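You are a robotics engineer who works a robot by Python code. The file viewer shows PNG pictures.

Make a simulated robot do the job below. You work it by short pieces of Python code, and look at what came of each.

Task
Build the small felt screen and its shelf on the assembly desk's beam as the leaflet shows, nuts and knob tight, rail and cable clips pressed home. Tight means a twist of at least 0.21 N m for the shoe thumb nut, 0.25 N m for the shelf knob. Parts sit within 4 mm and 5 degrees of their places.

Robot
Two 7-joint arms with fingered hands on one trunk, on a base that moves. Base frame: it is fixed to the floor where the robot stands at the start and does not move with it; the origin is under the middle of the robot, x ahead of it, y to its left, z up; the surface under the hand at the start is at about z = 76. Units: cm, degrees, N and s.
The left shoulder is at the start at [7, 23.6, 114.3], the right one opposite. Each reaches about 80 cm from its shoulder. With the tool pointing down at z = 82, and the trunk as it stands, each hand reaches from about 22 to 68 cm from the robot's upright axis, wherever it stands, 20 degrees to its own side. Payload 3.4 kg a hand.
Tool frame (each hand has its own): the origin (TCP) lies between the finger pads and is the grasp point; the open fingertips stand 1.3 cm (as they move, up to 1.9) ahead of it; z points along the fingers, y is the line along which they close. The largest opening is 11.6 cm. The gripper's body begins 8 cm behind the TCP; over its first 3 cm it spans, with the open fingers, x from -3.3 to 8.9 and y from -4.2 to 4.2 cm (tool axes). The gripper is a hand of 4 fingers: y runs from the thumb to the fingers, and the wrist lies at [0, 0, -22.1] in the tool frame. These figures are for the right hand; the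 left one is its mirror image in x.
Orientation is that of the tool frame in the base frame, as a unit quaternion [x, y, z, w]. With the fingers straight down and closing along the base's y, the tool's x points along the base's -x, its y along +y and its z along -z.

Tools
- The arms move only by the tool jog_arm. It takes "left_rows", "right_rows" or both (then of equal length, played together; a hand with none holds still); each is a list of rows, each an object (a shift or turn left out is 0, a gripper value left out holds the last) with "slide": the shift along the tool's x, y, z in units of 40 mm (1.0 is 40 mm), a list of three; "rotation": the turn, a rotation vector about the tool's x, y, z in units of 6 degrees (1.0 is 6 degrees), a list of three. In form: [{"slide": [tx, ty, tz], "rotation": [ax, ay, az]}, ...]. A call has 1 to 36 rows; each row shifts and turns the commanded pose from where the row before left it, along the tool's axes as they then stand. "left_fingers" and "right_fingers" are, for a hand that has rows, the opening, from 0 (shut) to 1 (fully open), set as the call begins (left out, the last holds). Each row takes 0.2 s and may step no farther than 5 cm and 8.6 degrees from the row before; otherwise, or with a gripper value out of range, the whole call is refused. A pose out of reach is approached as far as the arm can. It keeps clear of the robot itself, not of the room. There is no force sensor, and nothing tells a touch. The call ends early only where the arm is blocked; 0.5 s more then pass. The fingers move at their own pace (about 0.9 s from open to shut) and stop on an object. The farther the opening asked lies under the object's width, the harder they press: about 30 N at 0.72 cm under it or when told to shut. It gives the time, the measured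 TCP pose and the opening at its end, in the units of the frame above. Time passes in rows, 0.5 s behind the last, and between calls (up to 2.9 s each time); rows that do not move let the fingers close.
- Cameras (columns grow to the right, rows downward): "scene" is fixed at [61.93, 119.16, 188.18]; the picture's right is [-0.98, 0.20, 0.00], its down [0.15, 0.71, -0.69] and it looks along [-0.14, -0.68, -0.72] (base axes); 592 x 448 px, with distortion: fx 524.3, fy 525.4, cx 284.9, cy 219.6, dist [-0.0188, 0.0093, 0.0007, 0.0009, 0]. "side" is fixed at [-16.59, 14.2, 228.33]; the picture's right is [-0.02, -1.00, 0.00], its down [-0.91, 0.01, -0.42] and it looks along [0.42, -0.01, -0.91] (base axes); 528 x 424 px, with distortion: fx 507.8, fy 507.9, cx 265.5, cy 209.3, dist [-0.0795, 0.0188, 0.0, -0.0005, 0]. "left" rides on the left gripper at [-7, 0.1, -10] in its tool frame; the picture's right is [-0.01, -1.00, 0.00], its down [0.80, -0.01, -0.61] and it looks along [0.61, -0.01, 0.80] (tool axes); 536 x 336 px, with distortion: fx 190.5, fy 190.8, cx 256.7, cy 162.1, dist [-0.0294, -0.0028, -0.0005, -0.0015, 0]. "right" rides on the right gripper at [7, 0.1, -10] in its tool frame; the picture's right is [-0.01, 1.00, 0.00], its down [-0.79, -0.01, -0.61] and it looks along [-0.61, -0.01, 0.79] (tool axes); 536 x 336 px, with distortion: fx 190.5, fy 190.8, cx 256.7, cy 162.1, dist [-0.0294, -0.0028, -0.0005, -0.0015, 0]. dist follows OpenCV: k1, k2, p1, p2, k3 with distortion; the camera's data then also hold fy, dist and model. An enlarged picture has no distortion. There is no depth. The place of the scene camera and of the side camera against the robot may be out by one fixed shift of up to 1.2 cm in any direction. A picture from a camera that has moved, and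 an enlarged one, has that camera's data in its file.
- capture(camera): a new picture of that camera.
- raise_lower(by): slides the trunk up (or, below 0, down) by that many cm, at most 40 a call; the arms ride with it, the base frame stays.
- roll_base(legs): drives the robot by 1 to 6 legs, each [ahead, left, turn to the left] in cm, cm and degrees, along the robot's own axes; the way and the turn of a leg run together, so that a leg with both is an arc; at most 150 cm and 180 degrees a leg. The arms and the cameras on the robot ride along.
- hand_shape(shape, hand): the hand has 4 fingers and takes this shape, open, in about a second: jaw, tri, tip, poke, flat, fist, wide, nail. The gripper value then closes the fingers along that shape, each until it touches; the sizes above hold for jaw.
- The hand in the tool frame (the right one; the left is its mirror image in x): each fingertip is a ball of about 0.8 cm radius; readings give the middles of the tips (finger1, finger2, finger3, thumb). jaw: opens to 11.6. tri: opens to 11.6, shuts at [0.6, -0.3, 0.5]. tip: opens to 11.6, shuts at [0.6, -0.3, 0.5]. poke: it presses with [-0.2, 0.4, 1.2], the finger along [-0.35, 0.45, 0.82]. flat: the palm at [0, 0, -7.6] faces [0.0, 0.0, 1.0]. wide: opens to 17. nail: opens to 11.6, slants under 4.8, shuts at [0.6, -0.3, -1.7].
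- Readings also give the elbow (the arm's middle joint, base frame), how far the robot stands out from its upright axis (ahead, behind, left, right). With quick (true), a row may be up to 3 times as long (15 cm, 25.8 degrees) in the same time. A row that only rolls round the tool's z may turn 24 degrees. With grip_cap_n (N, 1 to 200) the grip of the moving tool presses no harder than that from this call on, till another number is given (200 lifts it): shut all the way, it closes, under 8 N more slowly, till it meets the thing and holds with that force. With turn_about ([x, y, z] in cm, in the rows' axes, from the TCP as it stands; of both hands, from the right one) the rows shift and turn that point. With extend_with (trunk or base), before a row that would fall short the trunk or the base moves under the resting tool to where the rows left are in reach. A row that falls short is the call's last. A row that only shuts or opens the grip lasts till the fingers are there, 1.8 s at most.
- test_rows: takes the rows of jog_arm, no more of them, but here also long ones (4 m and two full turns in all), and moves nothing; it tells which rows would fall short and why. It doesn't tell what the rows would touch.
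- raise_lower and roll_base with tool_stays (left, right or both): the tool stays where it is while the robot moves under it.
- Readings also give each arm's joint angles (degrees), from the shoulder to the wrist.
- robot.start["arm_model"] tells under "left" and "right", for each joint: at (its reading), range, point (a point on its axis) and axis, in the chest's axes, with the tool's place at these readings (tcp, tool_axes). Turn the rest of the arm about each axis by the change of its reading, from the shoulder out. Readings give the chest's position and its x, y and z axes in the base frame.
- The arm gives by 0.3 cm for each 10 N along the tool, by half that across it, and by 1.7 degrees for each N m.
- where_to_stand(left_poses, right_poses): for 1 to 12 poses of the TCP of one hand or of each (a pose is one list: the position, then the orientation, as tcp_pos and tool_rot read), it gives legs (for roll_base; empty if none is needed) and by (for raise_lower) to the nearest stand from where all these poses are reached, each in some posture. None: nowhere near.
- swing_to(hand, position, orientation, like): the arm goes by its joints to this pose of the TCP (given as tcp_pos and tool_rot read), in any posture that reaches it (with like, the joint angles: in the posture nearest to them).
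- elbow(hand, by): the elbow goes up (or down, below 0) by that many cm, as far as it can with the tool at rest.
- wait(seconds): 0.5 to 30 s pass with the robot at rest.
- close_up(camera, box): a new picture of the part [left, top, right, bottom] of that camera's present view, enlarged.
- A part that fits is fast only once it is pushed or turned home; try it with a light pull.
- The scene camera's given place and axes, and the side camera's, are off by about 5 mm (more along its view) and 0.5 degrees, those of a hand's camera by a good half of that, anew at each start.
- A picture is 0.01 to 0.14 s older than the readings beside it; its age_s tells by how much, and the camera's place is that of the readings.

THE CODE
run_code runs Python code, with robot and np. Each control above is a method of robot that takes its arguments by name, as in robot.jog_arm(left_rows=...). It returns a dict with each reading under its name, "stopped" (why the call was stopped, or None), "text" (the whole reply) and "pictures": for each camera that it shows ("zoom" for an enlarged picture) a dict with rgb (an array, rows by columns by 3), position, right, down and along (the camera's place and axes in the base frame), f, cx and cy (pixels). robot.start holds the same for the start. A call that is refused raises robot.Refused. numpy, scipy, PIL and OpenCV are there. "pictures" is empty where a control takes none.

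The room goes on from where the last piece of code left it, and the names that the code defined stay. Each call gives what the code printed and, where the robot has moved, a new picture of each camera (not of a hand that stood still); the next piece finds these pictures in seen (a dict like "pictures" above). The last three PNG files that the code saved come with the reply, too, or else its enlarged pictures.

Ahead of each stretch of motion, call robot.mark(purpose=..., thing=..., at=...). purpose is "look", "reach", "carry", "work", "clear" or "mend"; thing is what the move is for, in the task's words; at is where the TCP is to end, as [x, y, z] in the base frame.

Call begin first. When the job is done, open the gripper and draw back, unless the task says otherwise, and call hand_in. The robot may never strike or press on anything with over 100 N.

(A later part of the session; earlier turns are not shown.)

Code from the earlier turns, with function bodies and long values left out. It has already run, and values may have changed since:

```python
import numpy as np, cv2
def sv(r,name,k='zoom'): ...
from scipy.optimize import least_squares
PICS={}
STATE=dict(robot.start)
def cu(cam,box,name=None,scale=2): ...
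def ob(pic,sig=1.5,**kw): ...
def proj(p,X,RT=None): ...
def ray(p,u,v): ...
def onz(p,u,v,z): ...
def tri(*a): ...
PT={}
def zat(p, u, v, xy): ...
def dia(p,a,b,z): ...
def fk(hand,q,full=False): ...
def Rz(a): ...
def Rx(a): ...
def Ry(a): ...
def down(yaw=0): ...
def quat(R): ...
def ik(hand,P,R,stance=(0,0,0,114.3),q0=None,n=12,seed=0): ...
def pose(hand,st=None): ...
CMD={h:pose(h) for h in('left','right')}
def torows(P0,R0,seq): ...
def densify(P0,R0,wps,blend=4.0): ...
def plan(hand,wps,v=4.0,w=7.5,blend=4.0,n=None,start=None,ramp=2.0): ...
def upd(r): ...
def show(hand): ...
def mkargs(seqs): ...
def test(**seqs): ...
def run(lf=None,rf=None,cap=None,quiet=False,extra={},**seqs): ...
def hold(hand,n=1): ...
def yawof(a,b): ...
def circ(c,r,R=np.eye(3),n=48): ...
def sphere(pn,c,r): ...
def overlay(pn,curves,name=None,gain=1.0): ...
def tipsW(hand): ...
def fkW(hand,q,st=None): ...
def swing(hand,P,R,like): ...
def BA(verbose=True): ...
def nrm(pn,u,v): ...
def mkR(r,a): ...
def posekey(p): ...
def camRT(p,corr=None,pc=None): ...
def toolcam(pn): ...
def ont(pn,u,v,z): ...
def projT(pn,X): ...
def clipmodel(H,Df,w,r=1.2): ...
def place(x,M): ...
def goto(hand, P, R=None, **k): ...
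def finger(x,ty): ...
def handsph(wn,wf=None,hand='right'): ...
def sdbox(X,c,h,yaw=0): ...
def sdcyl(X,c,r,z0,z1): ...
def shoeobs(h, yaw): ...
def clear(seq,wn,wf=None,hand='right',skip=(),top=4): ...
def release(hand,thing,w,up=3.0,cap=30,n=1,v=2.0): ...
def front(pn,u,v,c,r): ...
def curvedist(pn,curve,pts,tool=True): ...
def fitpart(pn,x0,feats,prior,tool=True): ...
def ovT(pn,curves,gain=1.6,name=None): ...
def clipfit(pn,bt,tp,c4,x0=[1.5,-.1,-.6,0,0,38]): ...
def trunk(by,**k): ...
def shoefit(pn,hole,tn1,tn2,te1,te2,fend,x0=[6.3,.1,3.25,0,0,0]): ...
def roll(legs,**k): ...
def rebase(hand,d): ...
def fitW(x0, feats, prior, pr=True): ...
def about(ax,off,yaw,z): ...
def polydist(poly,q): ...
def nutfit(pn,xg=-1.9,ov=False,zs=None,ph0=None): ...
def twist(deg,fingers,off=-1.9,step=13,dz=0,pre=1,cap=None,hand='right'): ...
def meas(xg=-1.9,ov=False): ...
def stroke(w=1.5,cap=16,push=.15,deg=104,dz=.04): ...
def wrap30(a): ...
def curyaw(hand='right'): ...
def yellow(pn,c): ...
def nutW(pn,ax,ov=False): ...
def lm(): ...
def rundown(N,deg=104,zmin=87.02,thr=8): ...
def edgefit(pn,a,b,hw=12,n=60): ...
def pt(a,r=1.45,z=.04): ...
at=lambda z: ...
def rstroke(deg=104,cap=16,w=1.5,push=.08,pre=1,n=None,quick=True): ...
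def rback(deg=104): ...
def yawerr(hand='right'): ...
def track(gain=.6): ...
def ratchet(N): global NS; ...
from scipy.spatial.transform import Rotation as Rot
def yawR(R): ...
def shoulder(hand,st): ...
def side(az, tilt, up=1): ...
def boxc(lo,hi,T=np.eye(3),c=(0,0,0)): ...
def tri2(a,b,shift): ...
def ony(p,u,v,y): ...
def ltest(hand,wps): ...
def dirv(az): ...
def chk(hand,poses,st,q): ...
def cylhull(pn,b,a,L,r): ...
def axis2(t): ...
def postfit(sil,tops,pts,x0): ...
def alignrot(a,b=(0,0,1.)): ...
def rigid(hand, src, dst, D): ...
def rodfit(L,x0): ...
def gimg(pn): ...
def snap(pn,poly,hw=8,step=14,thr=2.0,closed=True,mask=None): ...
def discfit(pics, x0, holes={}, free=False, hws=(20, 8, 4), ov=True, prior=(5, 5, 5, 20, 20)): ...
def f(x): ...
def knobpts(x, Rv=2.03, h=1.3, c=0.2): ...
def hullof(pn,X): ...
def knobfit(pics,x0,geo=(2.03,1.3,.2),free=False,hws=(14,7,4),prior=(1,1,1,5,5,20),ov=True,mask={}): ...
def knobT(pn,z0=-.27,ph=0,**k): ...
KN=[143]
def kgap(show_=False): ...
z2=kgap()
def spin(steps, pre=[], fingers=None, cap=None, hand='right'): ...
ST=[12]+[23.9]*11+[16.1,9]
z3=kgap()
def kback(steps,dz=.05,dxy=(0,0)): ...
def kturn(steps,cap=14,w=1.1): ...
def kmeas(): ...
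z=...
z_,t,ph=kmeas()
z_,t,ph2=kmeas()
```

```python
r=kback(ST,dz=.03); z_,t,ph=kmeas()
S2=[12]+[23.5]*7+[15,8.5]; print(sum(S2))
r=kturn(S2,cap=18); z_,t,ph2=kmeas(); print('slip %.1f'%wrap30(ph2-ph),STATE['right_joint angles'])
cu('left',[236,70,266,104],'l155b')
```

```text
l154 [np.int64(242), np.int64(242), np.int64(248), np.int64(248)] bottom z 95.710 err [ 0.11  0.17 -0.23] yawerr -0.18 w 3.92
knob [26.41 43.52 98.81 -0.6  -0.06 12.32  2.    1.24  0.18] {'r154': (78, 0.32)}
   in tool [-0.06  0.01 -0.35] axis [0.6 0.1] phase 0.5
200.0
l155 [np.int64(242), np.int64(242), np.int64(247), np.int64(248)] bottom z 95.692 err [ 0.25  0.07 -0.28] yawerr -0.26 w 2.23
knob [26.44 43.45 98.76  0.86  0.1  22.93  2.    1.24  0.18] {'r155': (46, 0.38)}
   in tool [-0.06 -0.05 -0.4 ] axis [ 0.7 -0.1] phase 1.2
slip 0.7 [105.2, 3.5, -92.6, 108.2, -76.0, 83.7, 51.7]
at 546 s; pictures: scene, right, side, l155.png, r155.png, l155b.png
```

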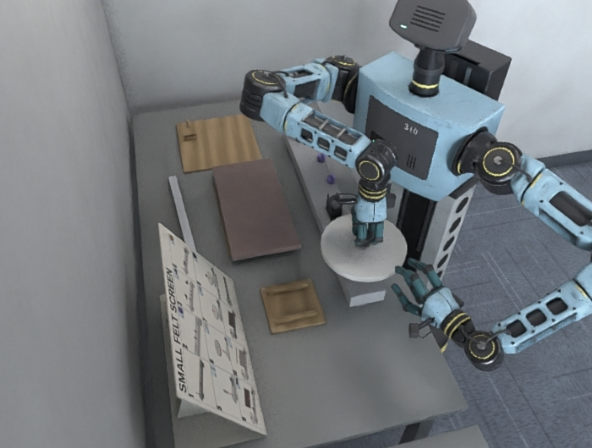

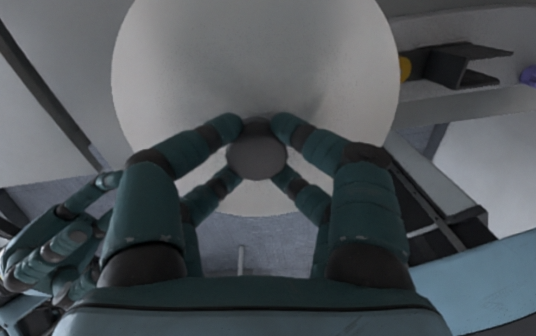

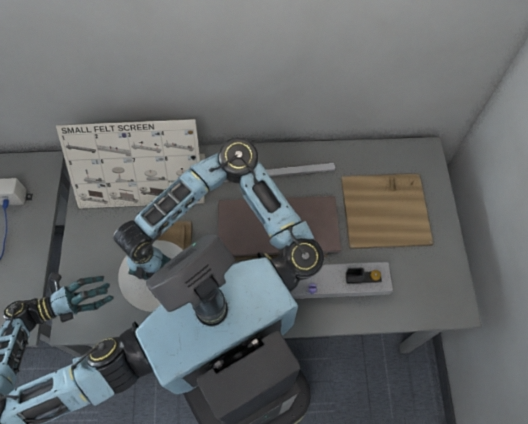

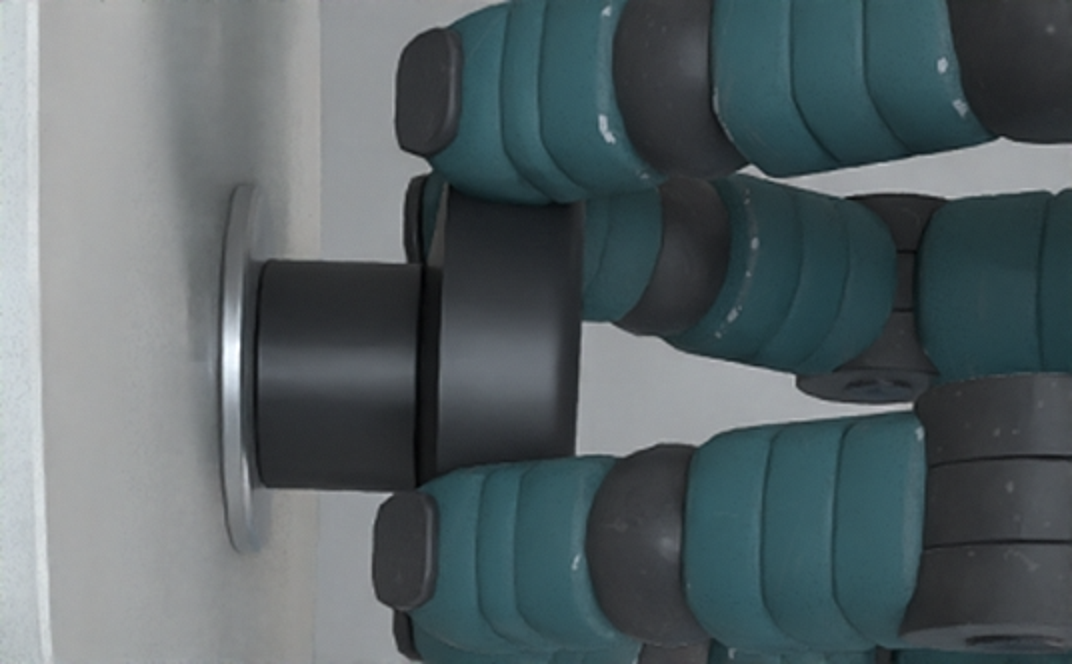

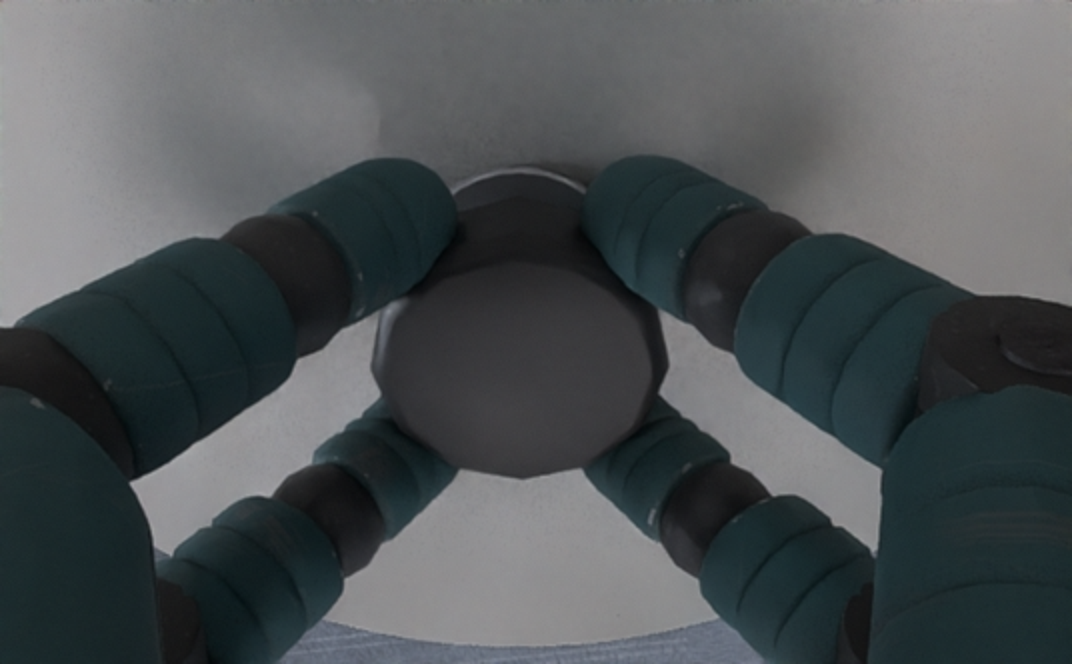

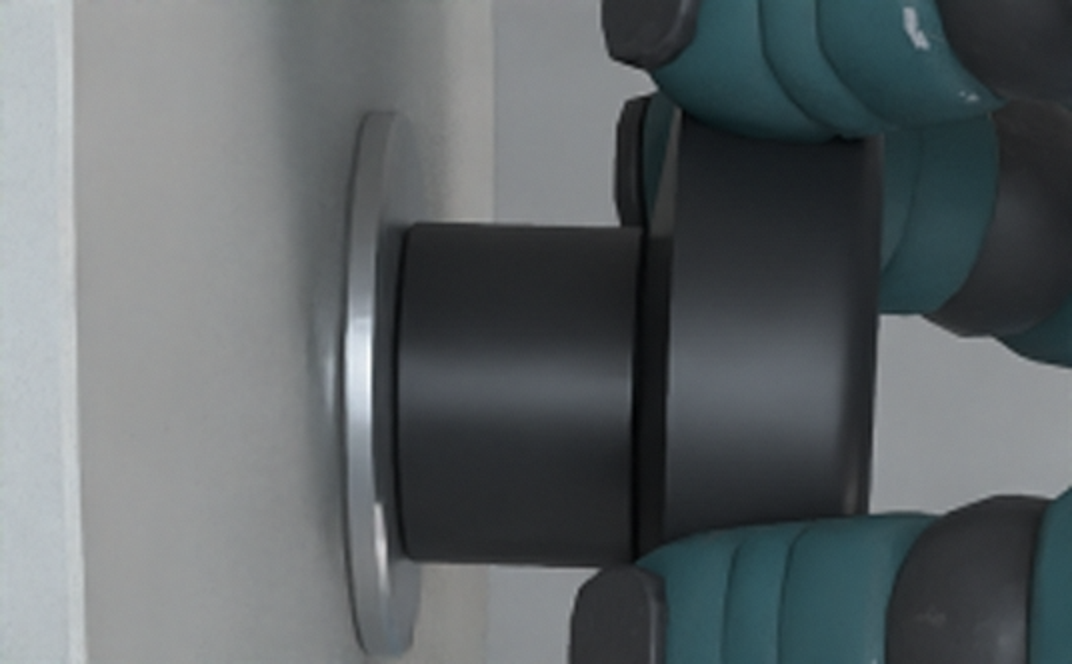

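```python
ph=ph2
for steps in ([10,10,10,10],[10,10],[10,10],[10,10]):
    r=spin(steps); z_,t,ph2=kmeas(); sl=wrap30(ph2-ph); print('turned',sum(steps),'slip %.1f'%sl,STATE['right_joint angles']); ph=ph2
    if r['stopped'] or yawerr()>.35 or abs(sl)>4: break
```

```text
l156 [np.int64(243), np.int64(242), np.int64(248), np.int64(248)] bottom z 95.691 err [ 0.23  0.05 -0.29] yawerr -0.05 w 2.23
knob [26.47 43.45 98.75  0.07 -0.81 13.17  2.    1.24  0.18] {'r156': (44, 0.32)}
   in tool [-0.05 -0.05 -0.4 ] axis [0.5 0.8] phase 1.2
turned 40 slip 0.0 [108.8, 3.1, -95.6, 108.3, -73.3, 80.0, 90.8]
l157 [np.int64(242), np.int64(242), np.int64(242), np.int64(242)] bottom z 95.669 err [ 0.23  0.05 -0.29] yawerr 0.17 w 2.23
knob [26.48 43.45 98.73  0.28 -0.81 23.73  2.    1.24  0.18] {'r157': (45, 0.45)}
   in tool [-0.06 -0.04 -0.38] axis [0.9 0.3] phase 1.6
turned 20 slip 0.3 [110.5, 3.1, -96.9, 108.3, -71.8, 78.4, 110.0]
l158 [np.int64(242), np.int64(242), np.int64(254), np.int64(248)] bottom z 95.688 err [ 0.22  0.05 -0.29] yawerr 0.43 w 2.21
knob [26.49 43.45 98.7   0.04  0.09 34.22  2.    1.24  0.18] {'r158': (45, 0.56)}
   in tool [-0.07 -0.03 -0.35] axis [-0.  0.] phase 1.8
turned 20 slip 0.2 [112.6, 2.7, -98.2, 108.3, -70.3, 76.7, 129.3]
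at 549 s; pictures: scene, right, side, r157.png, l158.png, r158.png
```

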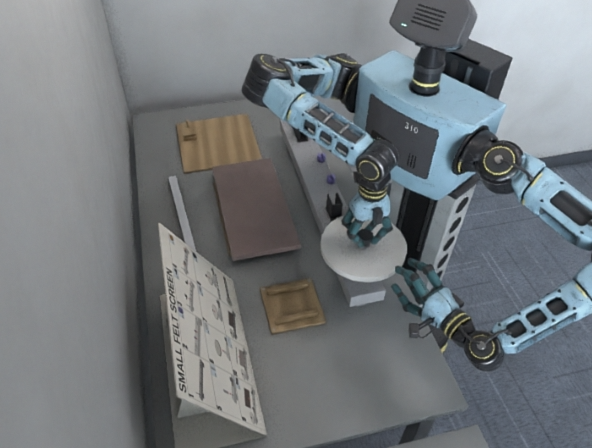

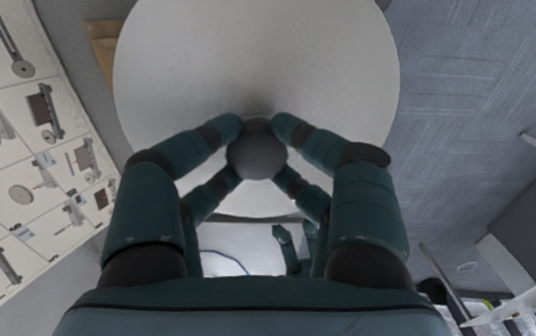

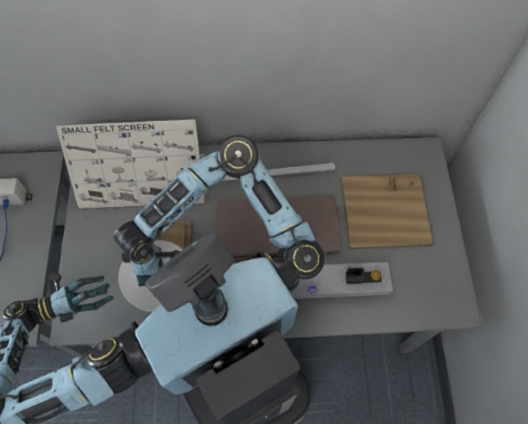

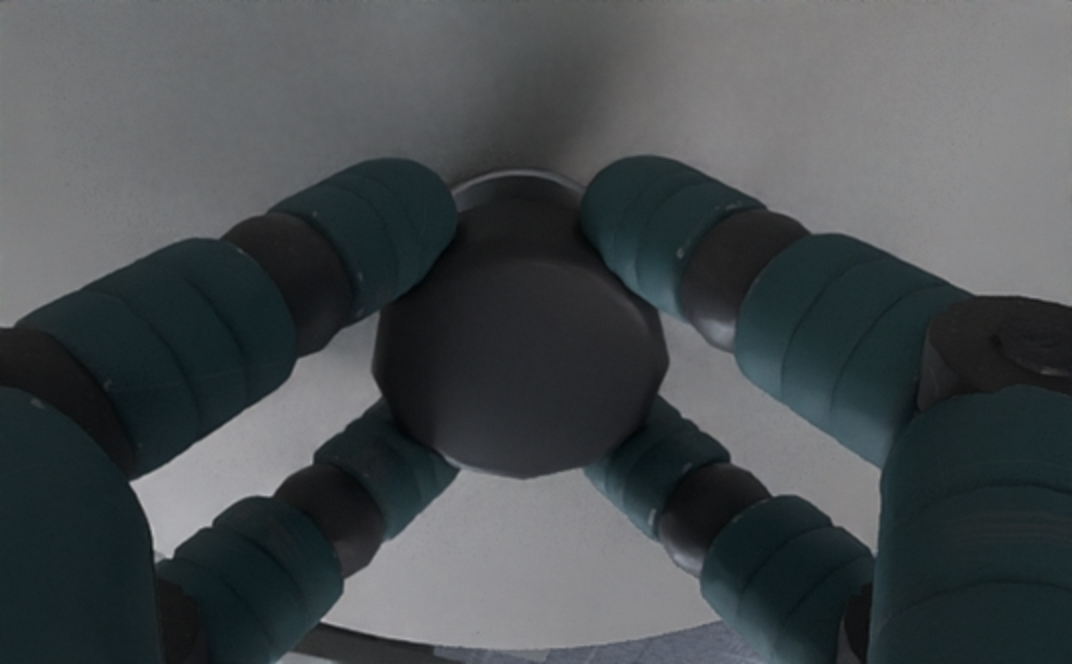

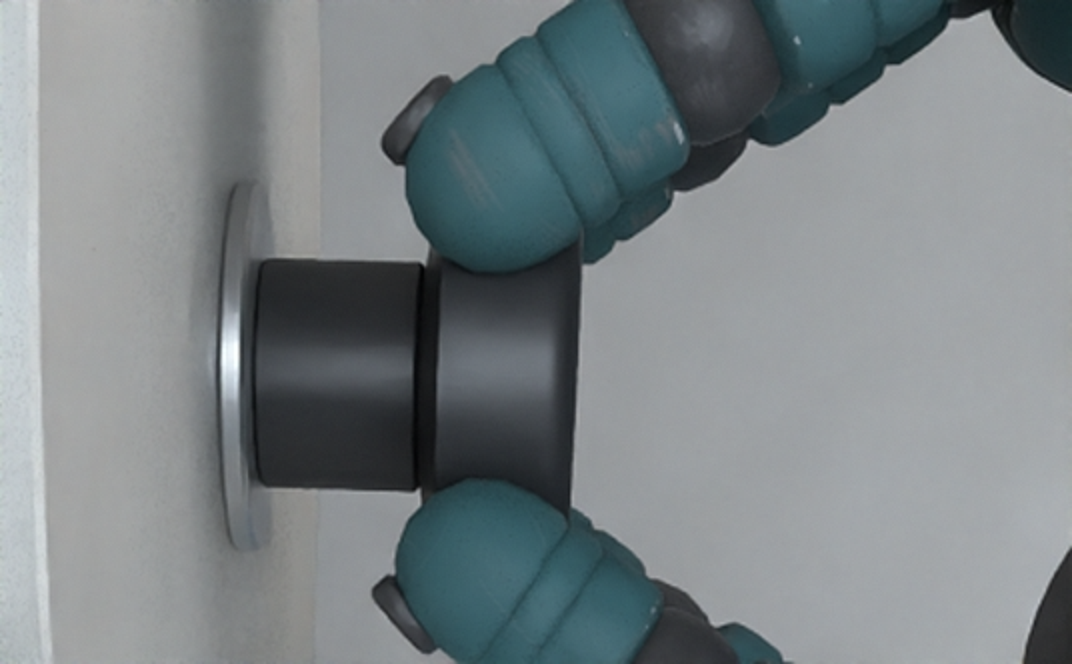

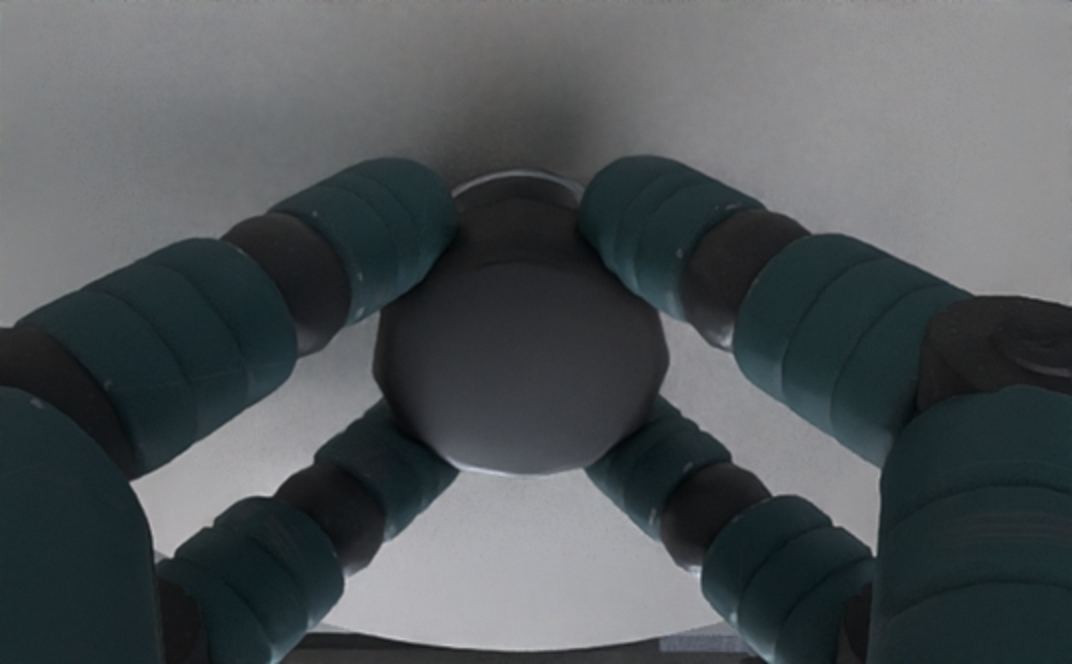

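```python
r=spin([10,10]); z_,t,ph2=kmeas(); sl=wrap30(ph2-ph); print('slip %.1f'%sl,STATE['right_joint angles']); ph=ph2
ye=yawerr()
```

```text
l159 [np.int64(242), np.int64(242), np.int64(248), np.int64(248)] bottom z 95.698 err [ 0.21  0.04 -0.29] yawerr 0.69 w 2.2
knob [26.5  43.43 98.72 -0.29 -0.37 15.27  2.    1.24  0.18] {'r159': (56, 0.49)}
   in tool [-0.07 -0.03 -0.37] axis [0.5 0.2] phase 2.6
slip 0.8 [114.7, 2.4, -99.7, 108.3, -68.4, 74.8, 148.3]
at 550 s; pictures: scene, right, side, l159.png, r159.png
```

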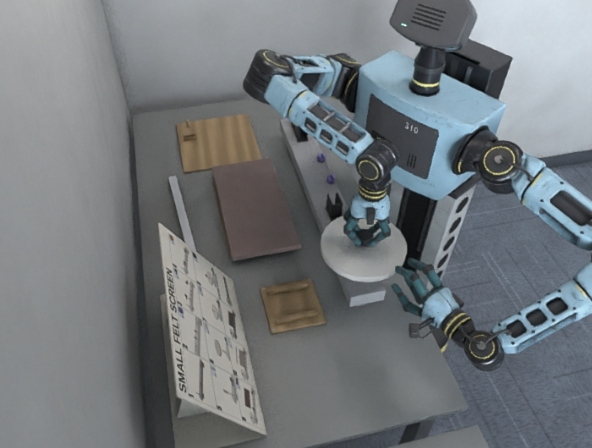

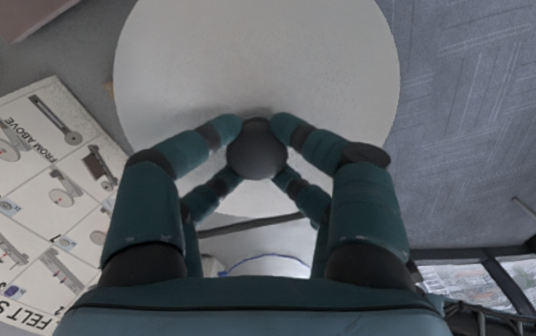

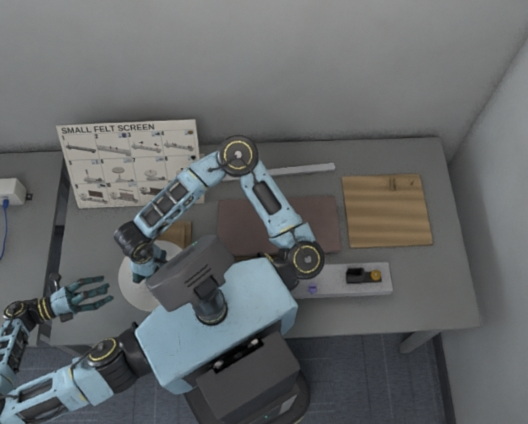

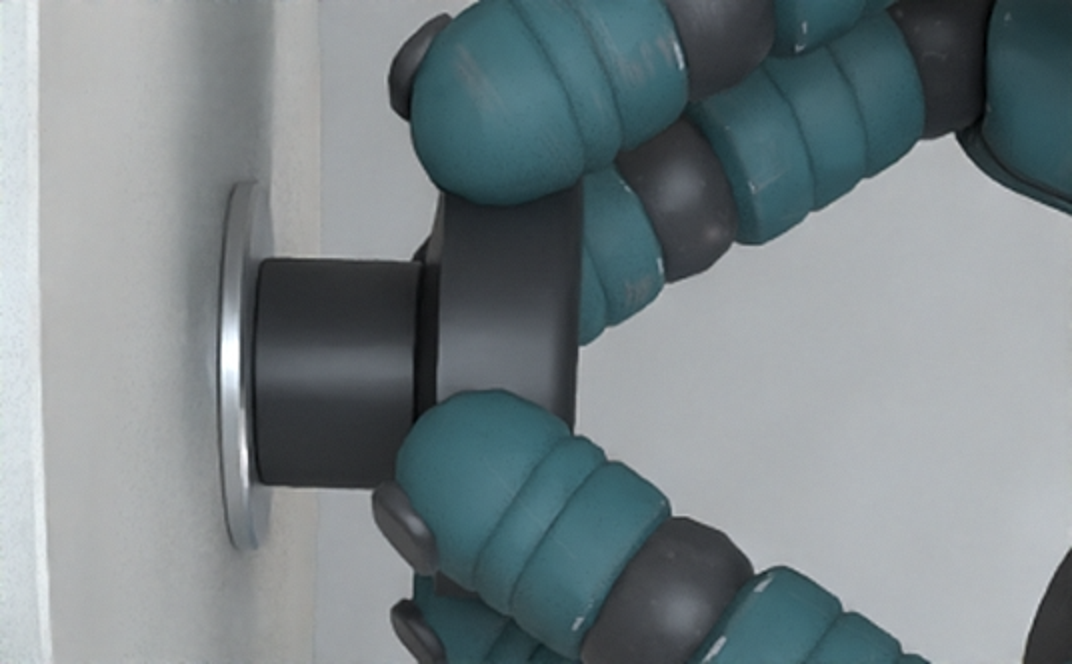

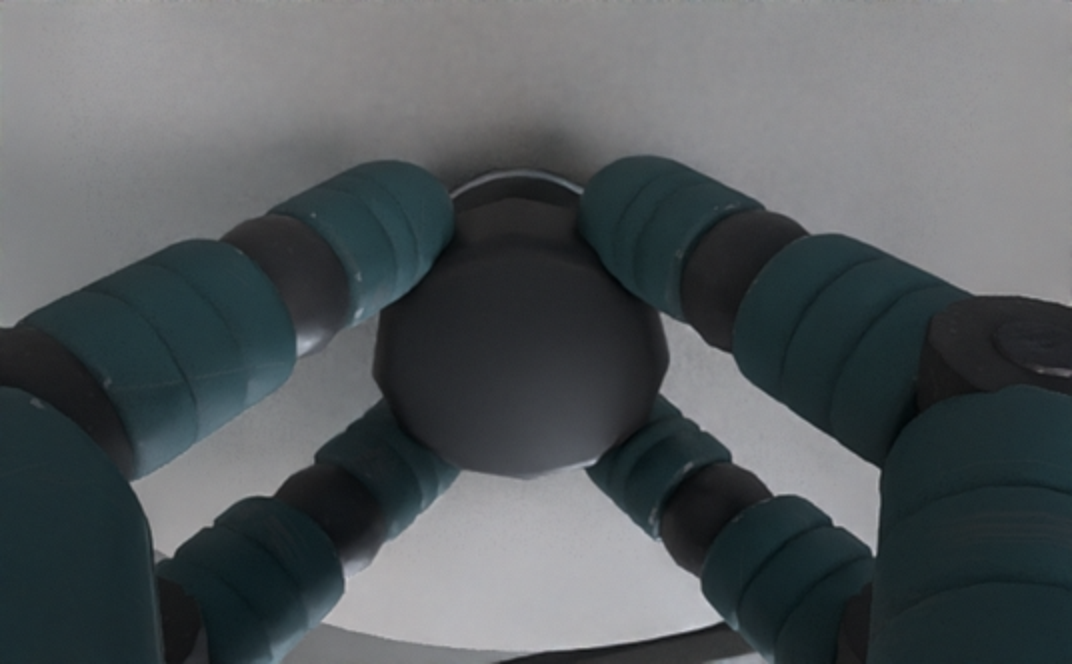

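```python
cu('scene',[150,150,320,280],'c160'); cu('scene',[140,200,300,448],'c160L'); cu('scene',[155,165,215,265],'c160R')
```

```text
at 550 s; pictures: c160.png, c160L.png, c160R.png
```

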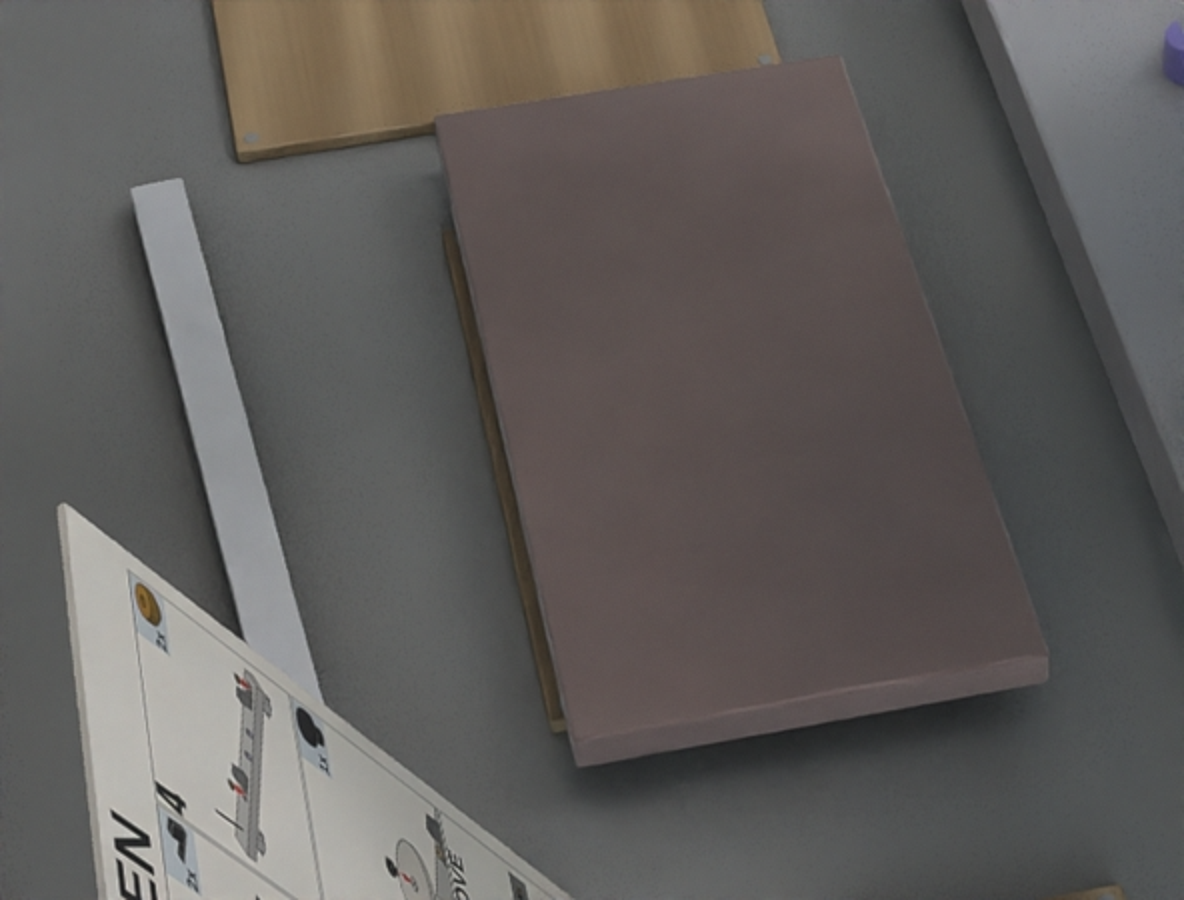

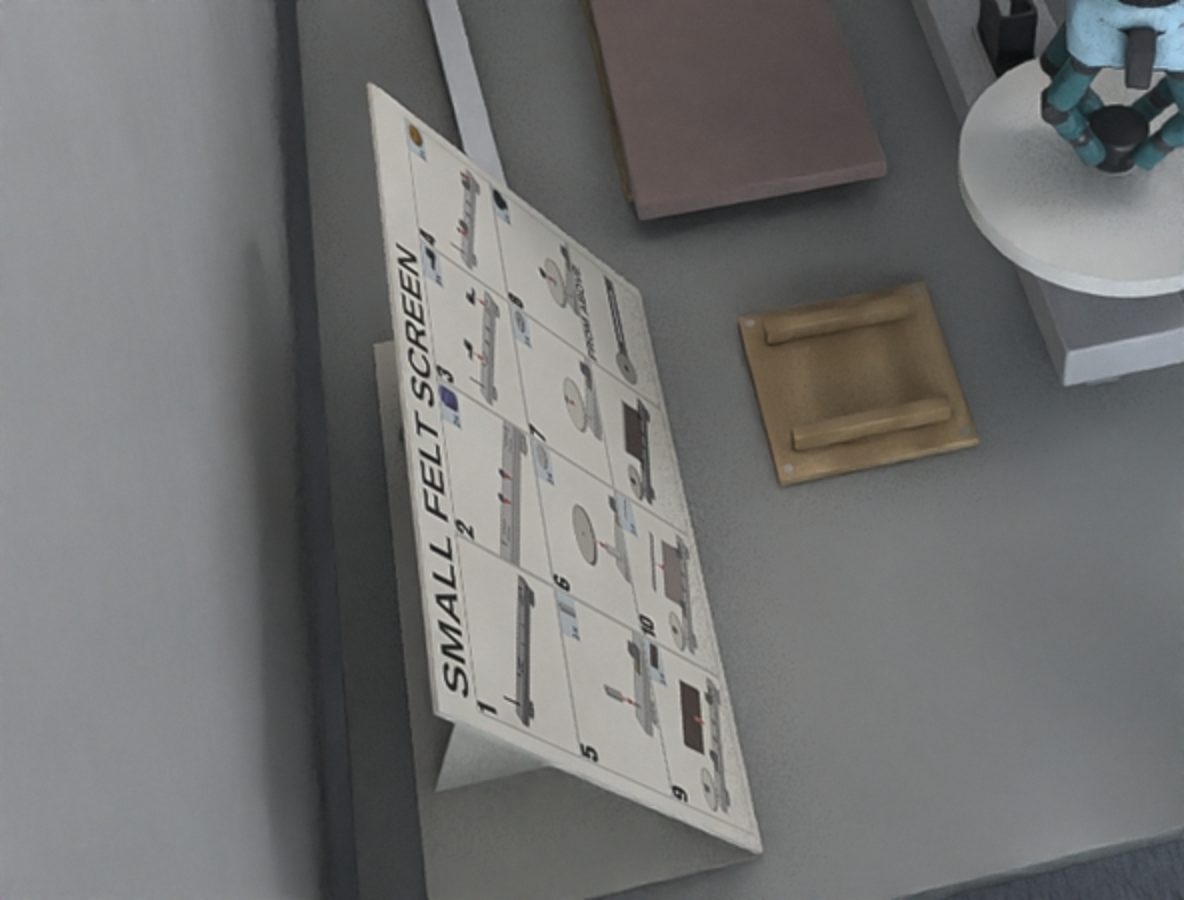

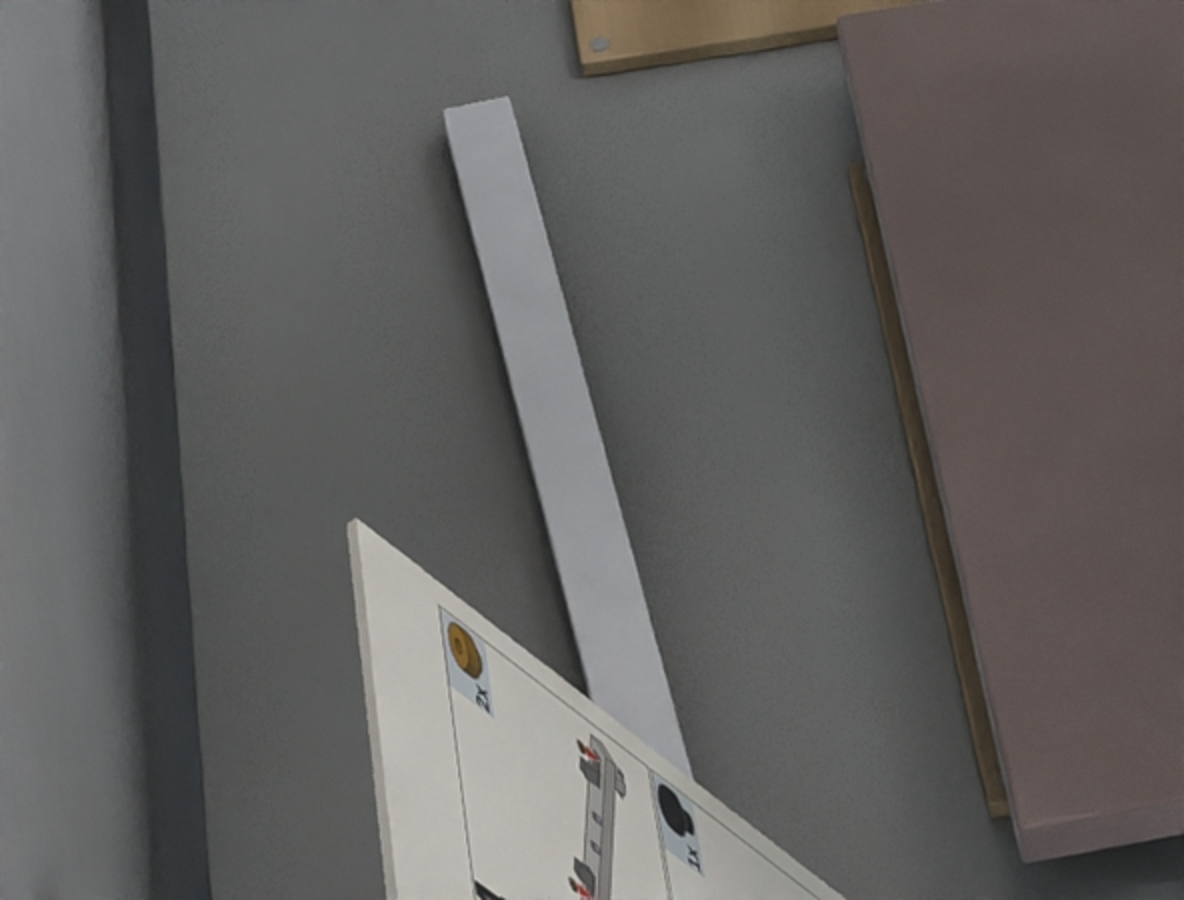

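```python
LBR=tri(('c160L',640,289),('lf_a',1020,676)); LTR=tri(('c160L',372,84),('lf_a',960,132)); LTL=tri(('c160L',439,716),('lf_a',41,167)); LBL=tri(('c160L',762,852),('lf_b',227,786))
print(LBR,LTR,LTL,LBL)
def boxpts(x,dims):
    c=np.array([[i,j,k] for i in(-.5,.5) for j in(-.5,.5) for k in(-.5,.5)])*np.array(dims); return c@Rot.from_rotvec(np.radians(x[3:6])).as_matrix().T+x[:3]
def boxfit(pics,x0,dims,free=False,hws=(14,7,4),prior=(3,3,3,10,10,10),ov=True,mask={},R0=np.eye(3)):
    x=np.r_[x0,dims]
    def H(pn,y):
        c=np.array([[i,j,k] for i in(-.5,.5) for j in(-.5,.5) for k in(-.5,.5)])*y[6:]; return hullof(pn,c@(Rot.from_rotvec(np.radians(y[3:6])).as_matrix()@R0).T+y[:3])
    for hw in hws:
        Q={pn:snap(pn,H(pn,x),hw,step=12,mask=mask.get(pn)) for pn in pics}
        def f(y): return np.concatenate([polydist(H(pn,y),Q[pn])/3 for pn in pics]+[(y[:6]-x0)/np.array(prior),(y[6:]-np.array(dims))/(.3 if free else .002)])
        x=least_squares(f,x,loss='soft_l1',f_scale=.4).x
    print('box',x.round(2),{pn:(len(Q[pn]),round(float(np.median(np.abs(polydist(H(pn,x),Q[pn])))),2)) for pn in pics})
    if ov:
        for pn in pics: overlay(pn,[boxc(-x[6:]/2,x[6:]/2,Rot.from_rotvec(np.radians(x[3:6])).as_matrix()@R0,x[:3])],gain=1.3)
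    return x
xp=boxfit(['c160','s0_panel','l116'],np.array([47.3,9.05,79.25,0,0,1.6]),(18.8,37.8,1.8),free=True,prior=(1,1,1,.1,.1,2))
PICS['s0_rail']['rgb'].shape
```

```text
[57.04 33.25 76.67] [ 72.26  33.81 102.43] [ 71.07  75.86 102.3 ] [55.9  75.28 76.59]
box [47.36  9.05 79.27 -0.33  0.24  1.59 18.97 37.72  1.67] {'c160': (167, 0.46), 's0_panel': (136, 0.68), 'l116': (68, 0.59)}
at 550 s; pictures: ov_c160.png, ov_s0_panel.png, ov_l116.png
```

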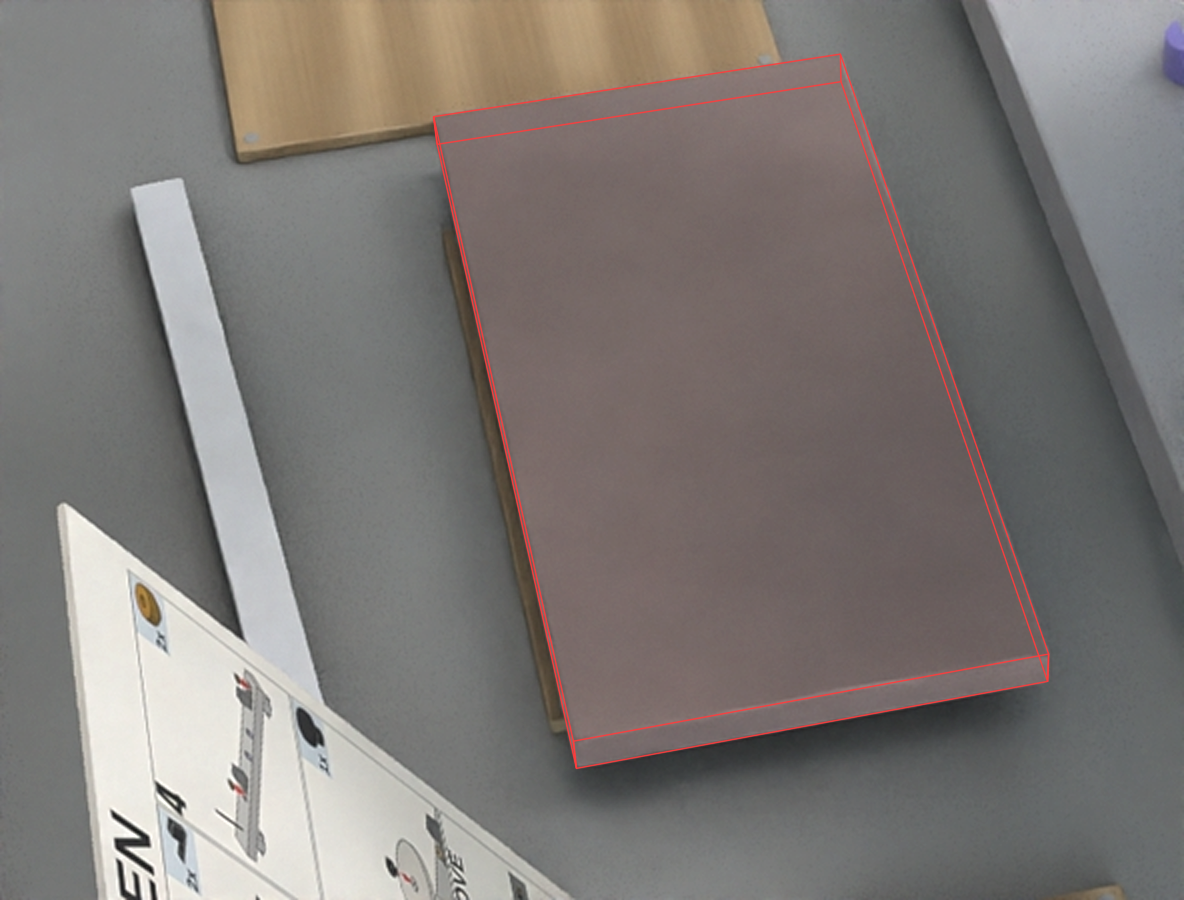

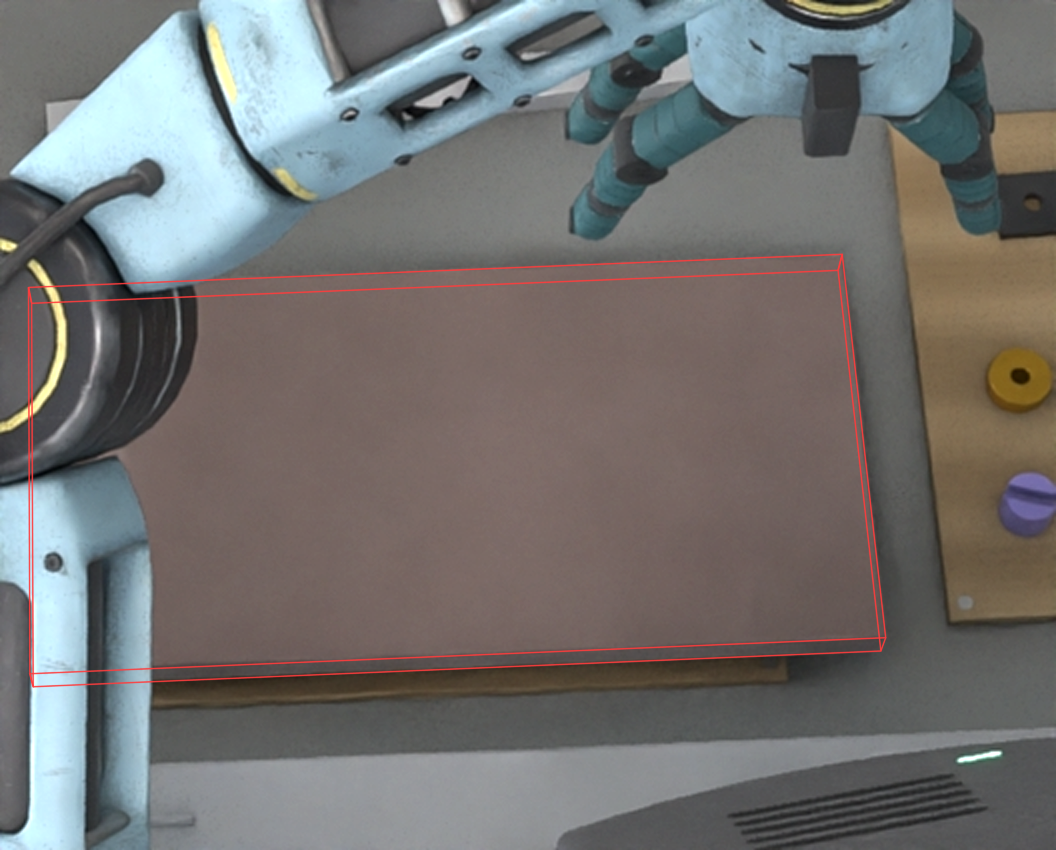

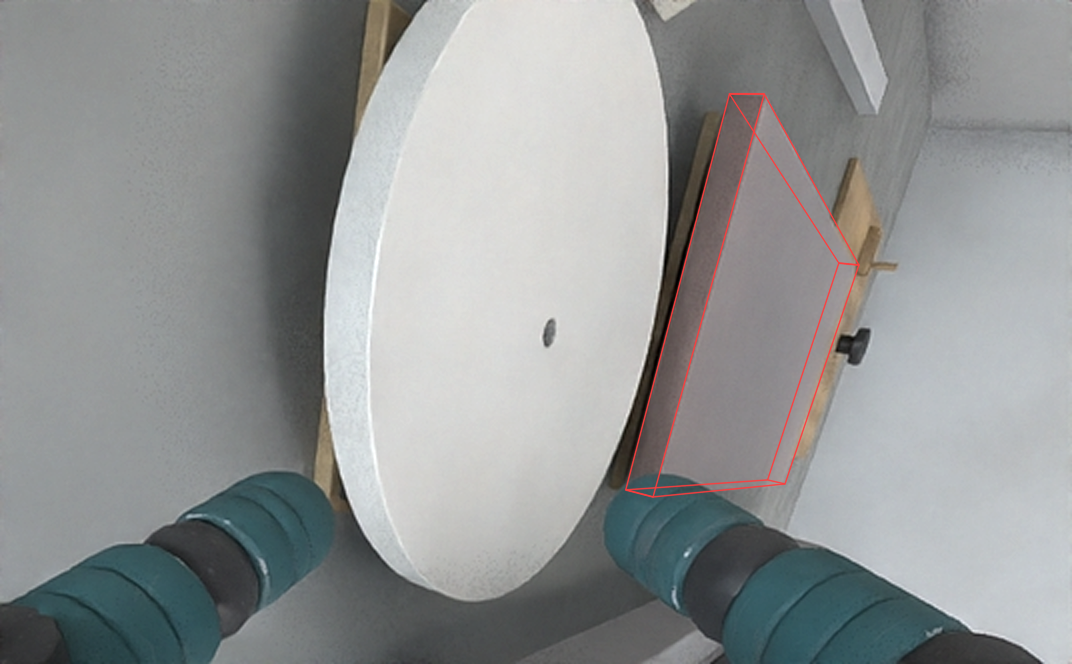

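```python
PC=np.array([47.36,9.05,79.25]); PY=1.6; PD=np.array([19.0,37.8,1.75])
ey=dirv(90+PY); ex=dirv(PY)
SC=(PT['studR']+PT['studL'])/2; print(SC)
Pg=PC-ey*(18.9-2.6)+[0,0,.35]
def rollup(deg): return Rz(PY)@Ry(-deg)@Rz(-PY)
R0=side(90+PY,0,-1)
poses=[(Pg-ey*4+[0,0,.3],side(90+PY,35,-1)),(Pg,side(90+PY,28,-1)),(Pg+[0,0,5],R0),(Pg+[-3,0,12],rollup(45)@R0),(Pg+[-10,-2,21],rollup(90)@R0),(np.array([27.92,-11.2,101.5]),rollup(90)@R0),(np.array([27.92,-11.2,95.1]),rollup(90)@R0)]
for st in [(2,5,0,116),(2,2,0,116),(1,-1,0,116)]:
    print(st); chk('right',poses,st,[60,60,-90,90,-90,80,0])
    chk('left',[((38,9,100),down(90)),((27.5,5,108),down(90)),((27.5,5,108),down(-90))],st,[116,70,-95,116,-73,103,-42])
```

```text
[27.46  5.06 87.38]
(2, 5, 0, 116)
    [ 47.9 -11.2  79.9] e 0.00 m 56 [ 44.  55. -67.  82. -53.  59. -94.] elbow [ 22. -39. 104.]
    [47.8 -7.2 79.6] e 0.00 m 56 [ 39.  49. -64.  79. -50.  59. -97.] elbow [ 22. -38. 102.]
    [47.8 -7.2 84.6] e 0.00 m 38 [  30.   41.  -50.   65.  -31.   77. -113.] elbow [ 21. -35.  98.]
    [44.8 -7.2 91.6] e 0.00 m 36 [  10.   37.  -17.   88.  -52.   79. -136.] elbow [ 15. -34.  94.]
    [ 37.8  -9.2 100.6] e 0.00 m 13 [  -6.   29.   10.  115.  -59.   88. -159.] elbow [  9. -32.  92.]
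    [ 27.9 -11.2 101.5] e 0.00 m 12 [ -28.   22.   27.  132.  -55.   94. -159.] elbow [ -1. -30.  93.]
    [ 27.9 -11.2  95.1] e 0.00 m 1 [ -30.   21.   22.  124.  -60.   96. -171.] elbow [ -2. -29.  93.]
    [ 38   9 100] e 0.00 m 29 [ 114.   27. -101.  115.  -71.   81.   85.] elbow [ 32.  39. 126.]
    [ 27.5   5.  108. ] e 0.00 m 23 [127.  20. -90. 121. -53.  83.  99.] elbow [ 30.  35. 132.]
    [ 27.5   5.  108. ] e 15.56 m 0 [ 170.  -14. -147.  130.   42.   35.  172.] elbow [ 16.  21. 141.]
(2, 2, 0, 116)
    [ 47.9 -11.2  79.9] e 0.00 m 59 [ 44.  52. -69.  84. -56.  56. -90.] elbow [ 23. -42. 103.]
    [47.8 -7.2 79.6] e 0.00 m 60 [ 40.  47. -66.  81. -52.  55. -94.] elbow [ 23. -40. 101.]
    [47.8 -7.2 84.6] e 0.00 m 42 [  29.   38.  -50.   67.  -33.   73. -112.] elbow [ 22. -37.  97.]
    [44.8 -7.2 91.6] e 0.00 m 37 [  10.   34.  -18.   90.  -55.   76. -135.] elbow [ 16. -36.  94.]
    [ 37.8  -9.2 100.6] e 0.00 m 14 [  -5.   27.    6.  118.  -63.   84. -158.] elbow [  9. -34.  92.]
    [ 27.9 -11.2 101.5] e 0.00 m 8 [ -28.   22.   22.  136.  -59.   90. -159.] elbow [ -1. -33.  93.]
    [ 27.9 -11.2  95.1] e 0.00 m 1 [ -31.   20.   17.  127.  -64.   92. -171.] elbow [ -2. -32.  93.]
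    [ 38   9 100] e 0.00 m 25 [ 113.   34. -101.  119.  -72.   83.   82.] elbow [ 31.  39. 125.]
    [ 27.5   5.  108. ] e 0.00 m 18 [127.  26. -90. 126. -53.  84.  98.] elbow [ 29.  35. 131.]
    [ 27.5   5.  108. ] e 15.65 m 0 [ 170.  -11. -147.  135.   40.   30.  172.] elbow [ 16.  19. 142.]
(1, -1, 0, 116)
    [ 47.9 -11.2  79.9] e 0.00 m 61 [ 49.  49. -74.  83. -55.  53. -88.] elbow [ 23. -43. 103.]
    [47.8 -7.2 79.6] e 0.00 m 63 [ 44.  43. -70.  79. -51.  52. -93.] elbow [ 24. -41. 101.]
    [47.8 -7.2 84.6] e 0.00 m 45 [  32.   35.  -53.   66.  -33.   70. -112.] elbow [ 22. -38.  97.]
    [44.8 -7.2 91.6] e 0.00 m 39 [  14.   30.  -22.   89.  -57.   73. -133.] elbow [ 16. -37.  93.]
    [ 37.8  -9.2 100.6] e 0.00 m 15 [  -2.   26.   -0.  117.  -66.   80. -157.] elbow [ 10. -36.  91.]
    [ 27.9 -11.2 101.5] e 0.00 m 8 [ -26.   22.   15.  136.  -63.   85. -158.] elbow [ -0. -36.  92.]
    [ 27.9 -11.2  95.1] e 0.00 m 2 [ -28.   21.   11.  127.  -67.   87. -170.] elbow [ -2. -35.  92.]
    [ 38   9 100] e 0.00 m 24 [ 112.   40. -101.  120.  -73.   85.   78.] elbow [ 29.  38. 124.]
    [ 27.5   5.  108. ] e 0.00 m 15 [126.  34. -91. 129. -54.  86.  94.] elbow [ 27.  35. 130.]
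    [ 27.5   5.  108. ] e 15.88 m 0 [ 170.  -10. -147.  138.   40.   25.  172.] elbow [ 15.  16. 142.]
at 550 s; pictures: none, as the robot has not moved
```

```python
Pg=PC-ey*(18.9-2.6)+ex*3+[0,0,.35]; R0=side(90+PY,0,1)
poses=[(Pg-ey*4+[0,0,.3],side(90+PY,35,1)),(Pg,side(90+PY,28,1)),(Pg+[0,0,5],R0),(Pg+[-5,0,12],rollup(45)@R0),(Pg+[-13,-2,24],rollup(90)@R0),(np.array([27.92,-11.2,104.5]),rollup(90)@R0),(np.array([27.92,-11.2,98.1]),rollup(90)@R0)]
chk('right',poses,(2,5,0,116),[60,60,-90,90,-90,80,90])
P,R=CMD['right']
s=hold('right',1)+plan('right',[(P+[0,0,3.2],R),(P+[5,-4,6.5],Rz(6)@R)],v=3,blend=2,ramp=1.2)
robot.mark(purpose='clear',thing='shelf knob',at=s[-1][0].round(1).tolist())
r=run(right=s,rf=4.0/11.6,cap=30)
cu('left',[225,55,335,125],'l161'); cu('scene',[305,195,435,295],'c161')
xs=discfit(['c161'],np.array([26.41,43.6,95.66,0,0,1.58,10.02]),ov=False,hws=(20,8,4))
```

```text
[ 50.9 -11.2  79.9] e 0.00 m 54 [ 50.  50. -73.  73. -49.  61.  84.] elbow [ 25. -38. 104.]
    [50.8 -7.2 79.6] e 0.00 m 54 [ 46.  45. -69.  70. -46.  61.  80.] elbow [ 25. -36. 102.]
    [50.8 -7.2 84.6] e 0.00 m 36 [ 43.  38. -69.  54. -18.  79.  61.] elbow [ 25. -33. 100.]
    [45.8 -7.2 91.6] e 0.00 m 48 [ 33.  55. -57.  86. -21.  67.  25.] elbow [ 20. -40. 102.]
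    [ 37.8  -9.2 103.6] e 0.00 m 26 [ 22.  83. -42. 118.  -7.  59. -17.] elbow [ 13. -45. 112.]
    [ 27.9 -11.2 104.5] e 0.00 m 9 [ 27. 109. -62. 135.   9.  63. -40.] elbow [  7. -45. 123.]
    [ 27.9 -11.2  98.1] e 0.00 m 16 [ 13. 100. -58. 128.   5.  61. -47.] elbow [ 10. -46. 119.]
right t 553.0 P [ 31.27  39.51 104.84] err [ 0.03  0.18 -0.3 ] rot err(base) [ 0.07 -0.09  0.07] w 4.13 stopped None
   q [118.4, 16.6, -93.9, 112.9, -63.4, 83.7, 135.8] elbow [46.09, 12.52, 129.17] chest [5.01, 22.32, 116.59]
   tips [[1.87, 2.8, 0.32], [-1.95, 2.79, 0.37], [-1.85, -2.86, 0.44], [1.85, -2.79, 0.55]]
disc [26.38 43.52 95.58  0.11 -0.21  1.58 10.02] {'c161': (143, 0.16)} {}
at 553 s; pictures: scene, right, side, l161.png, c161.png
```

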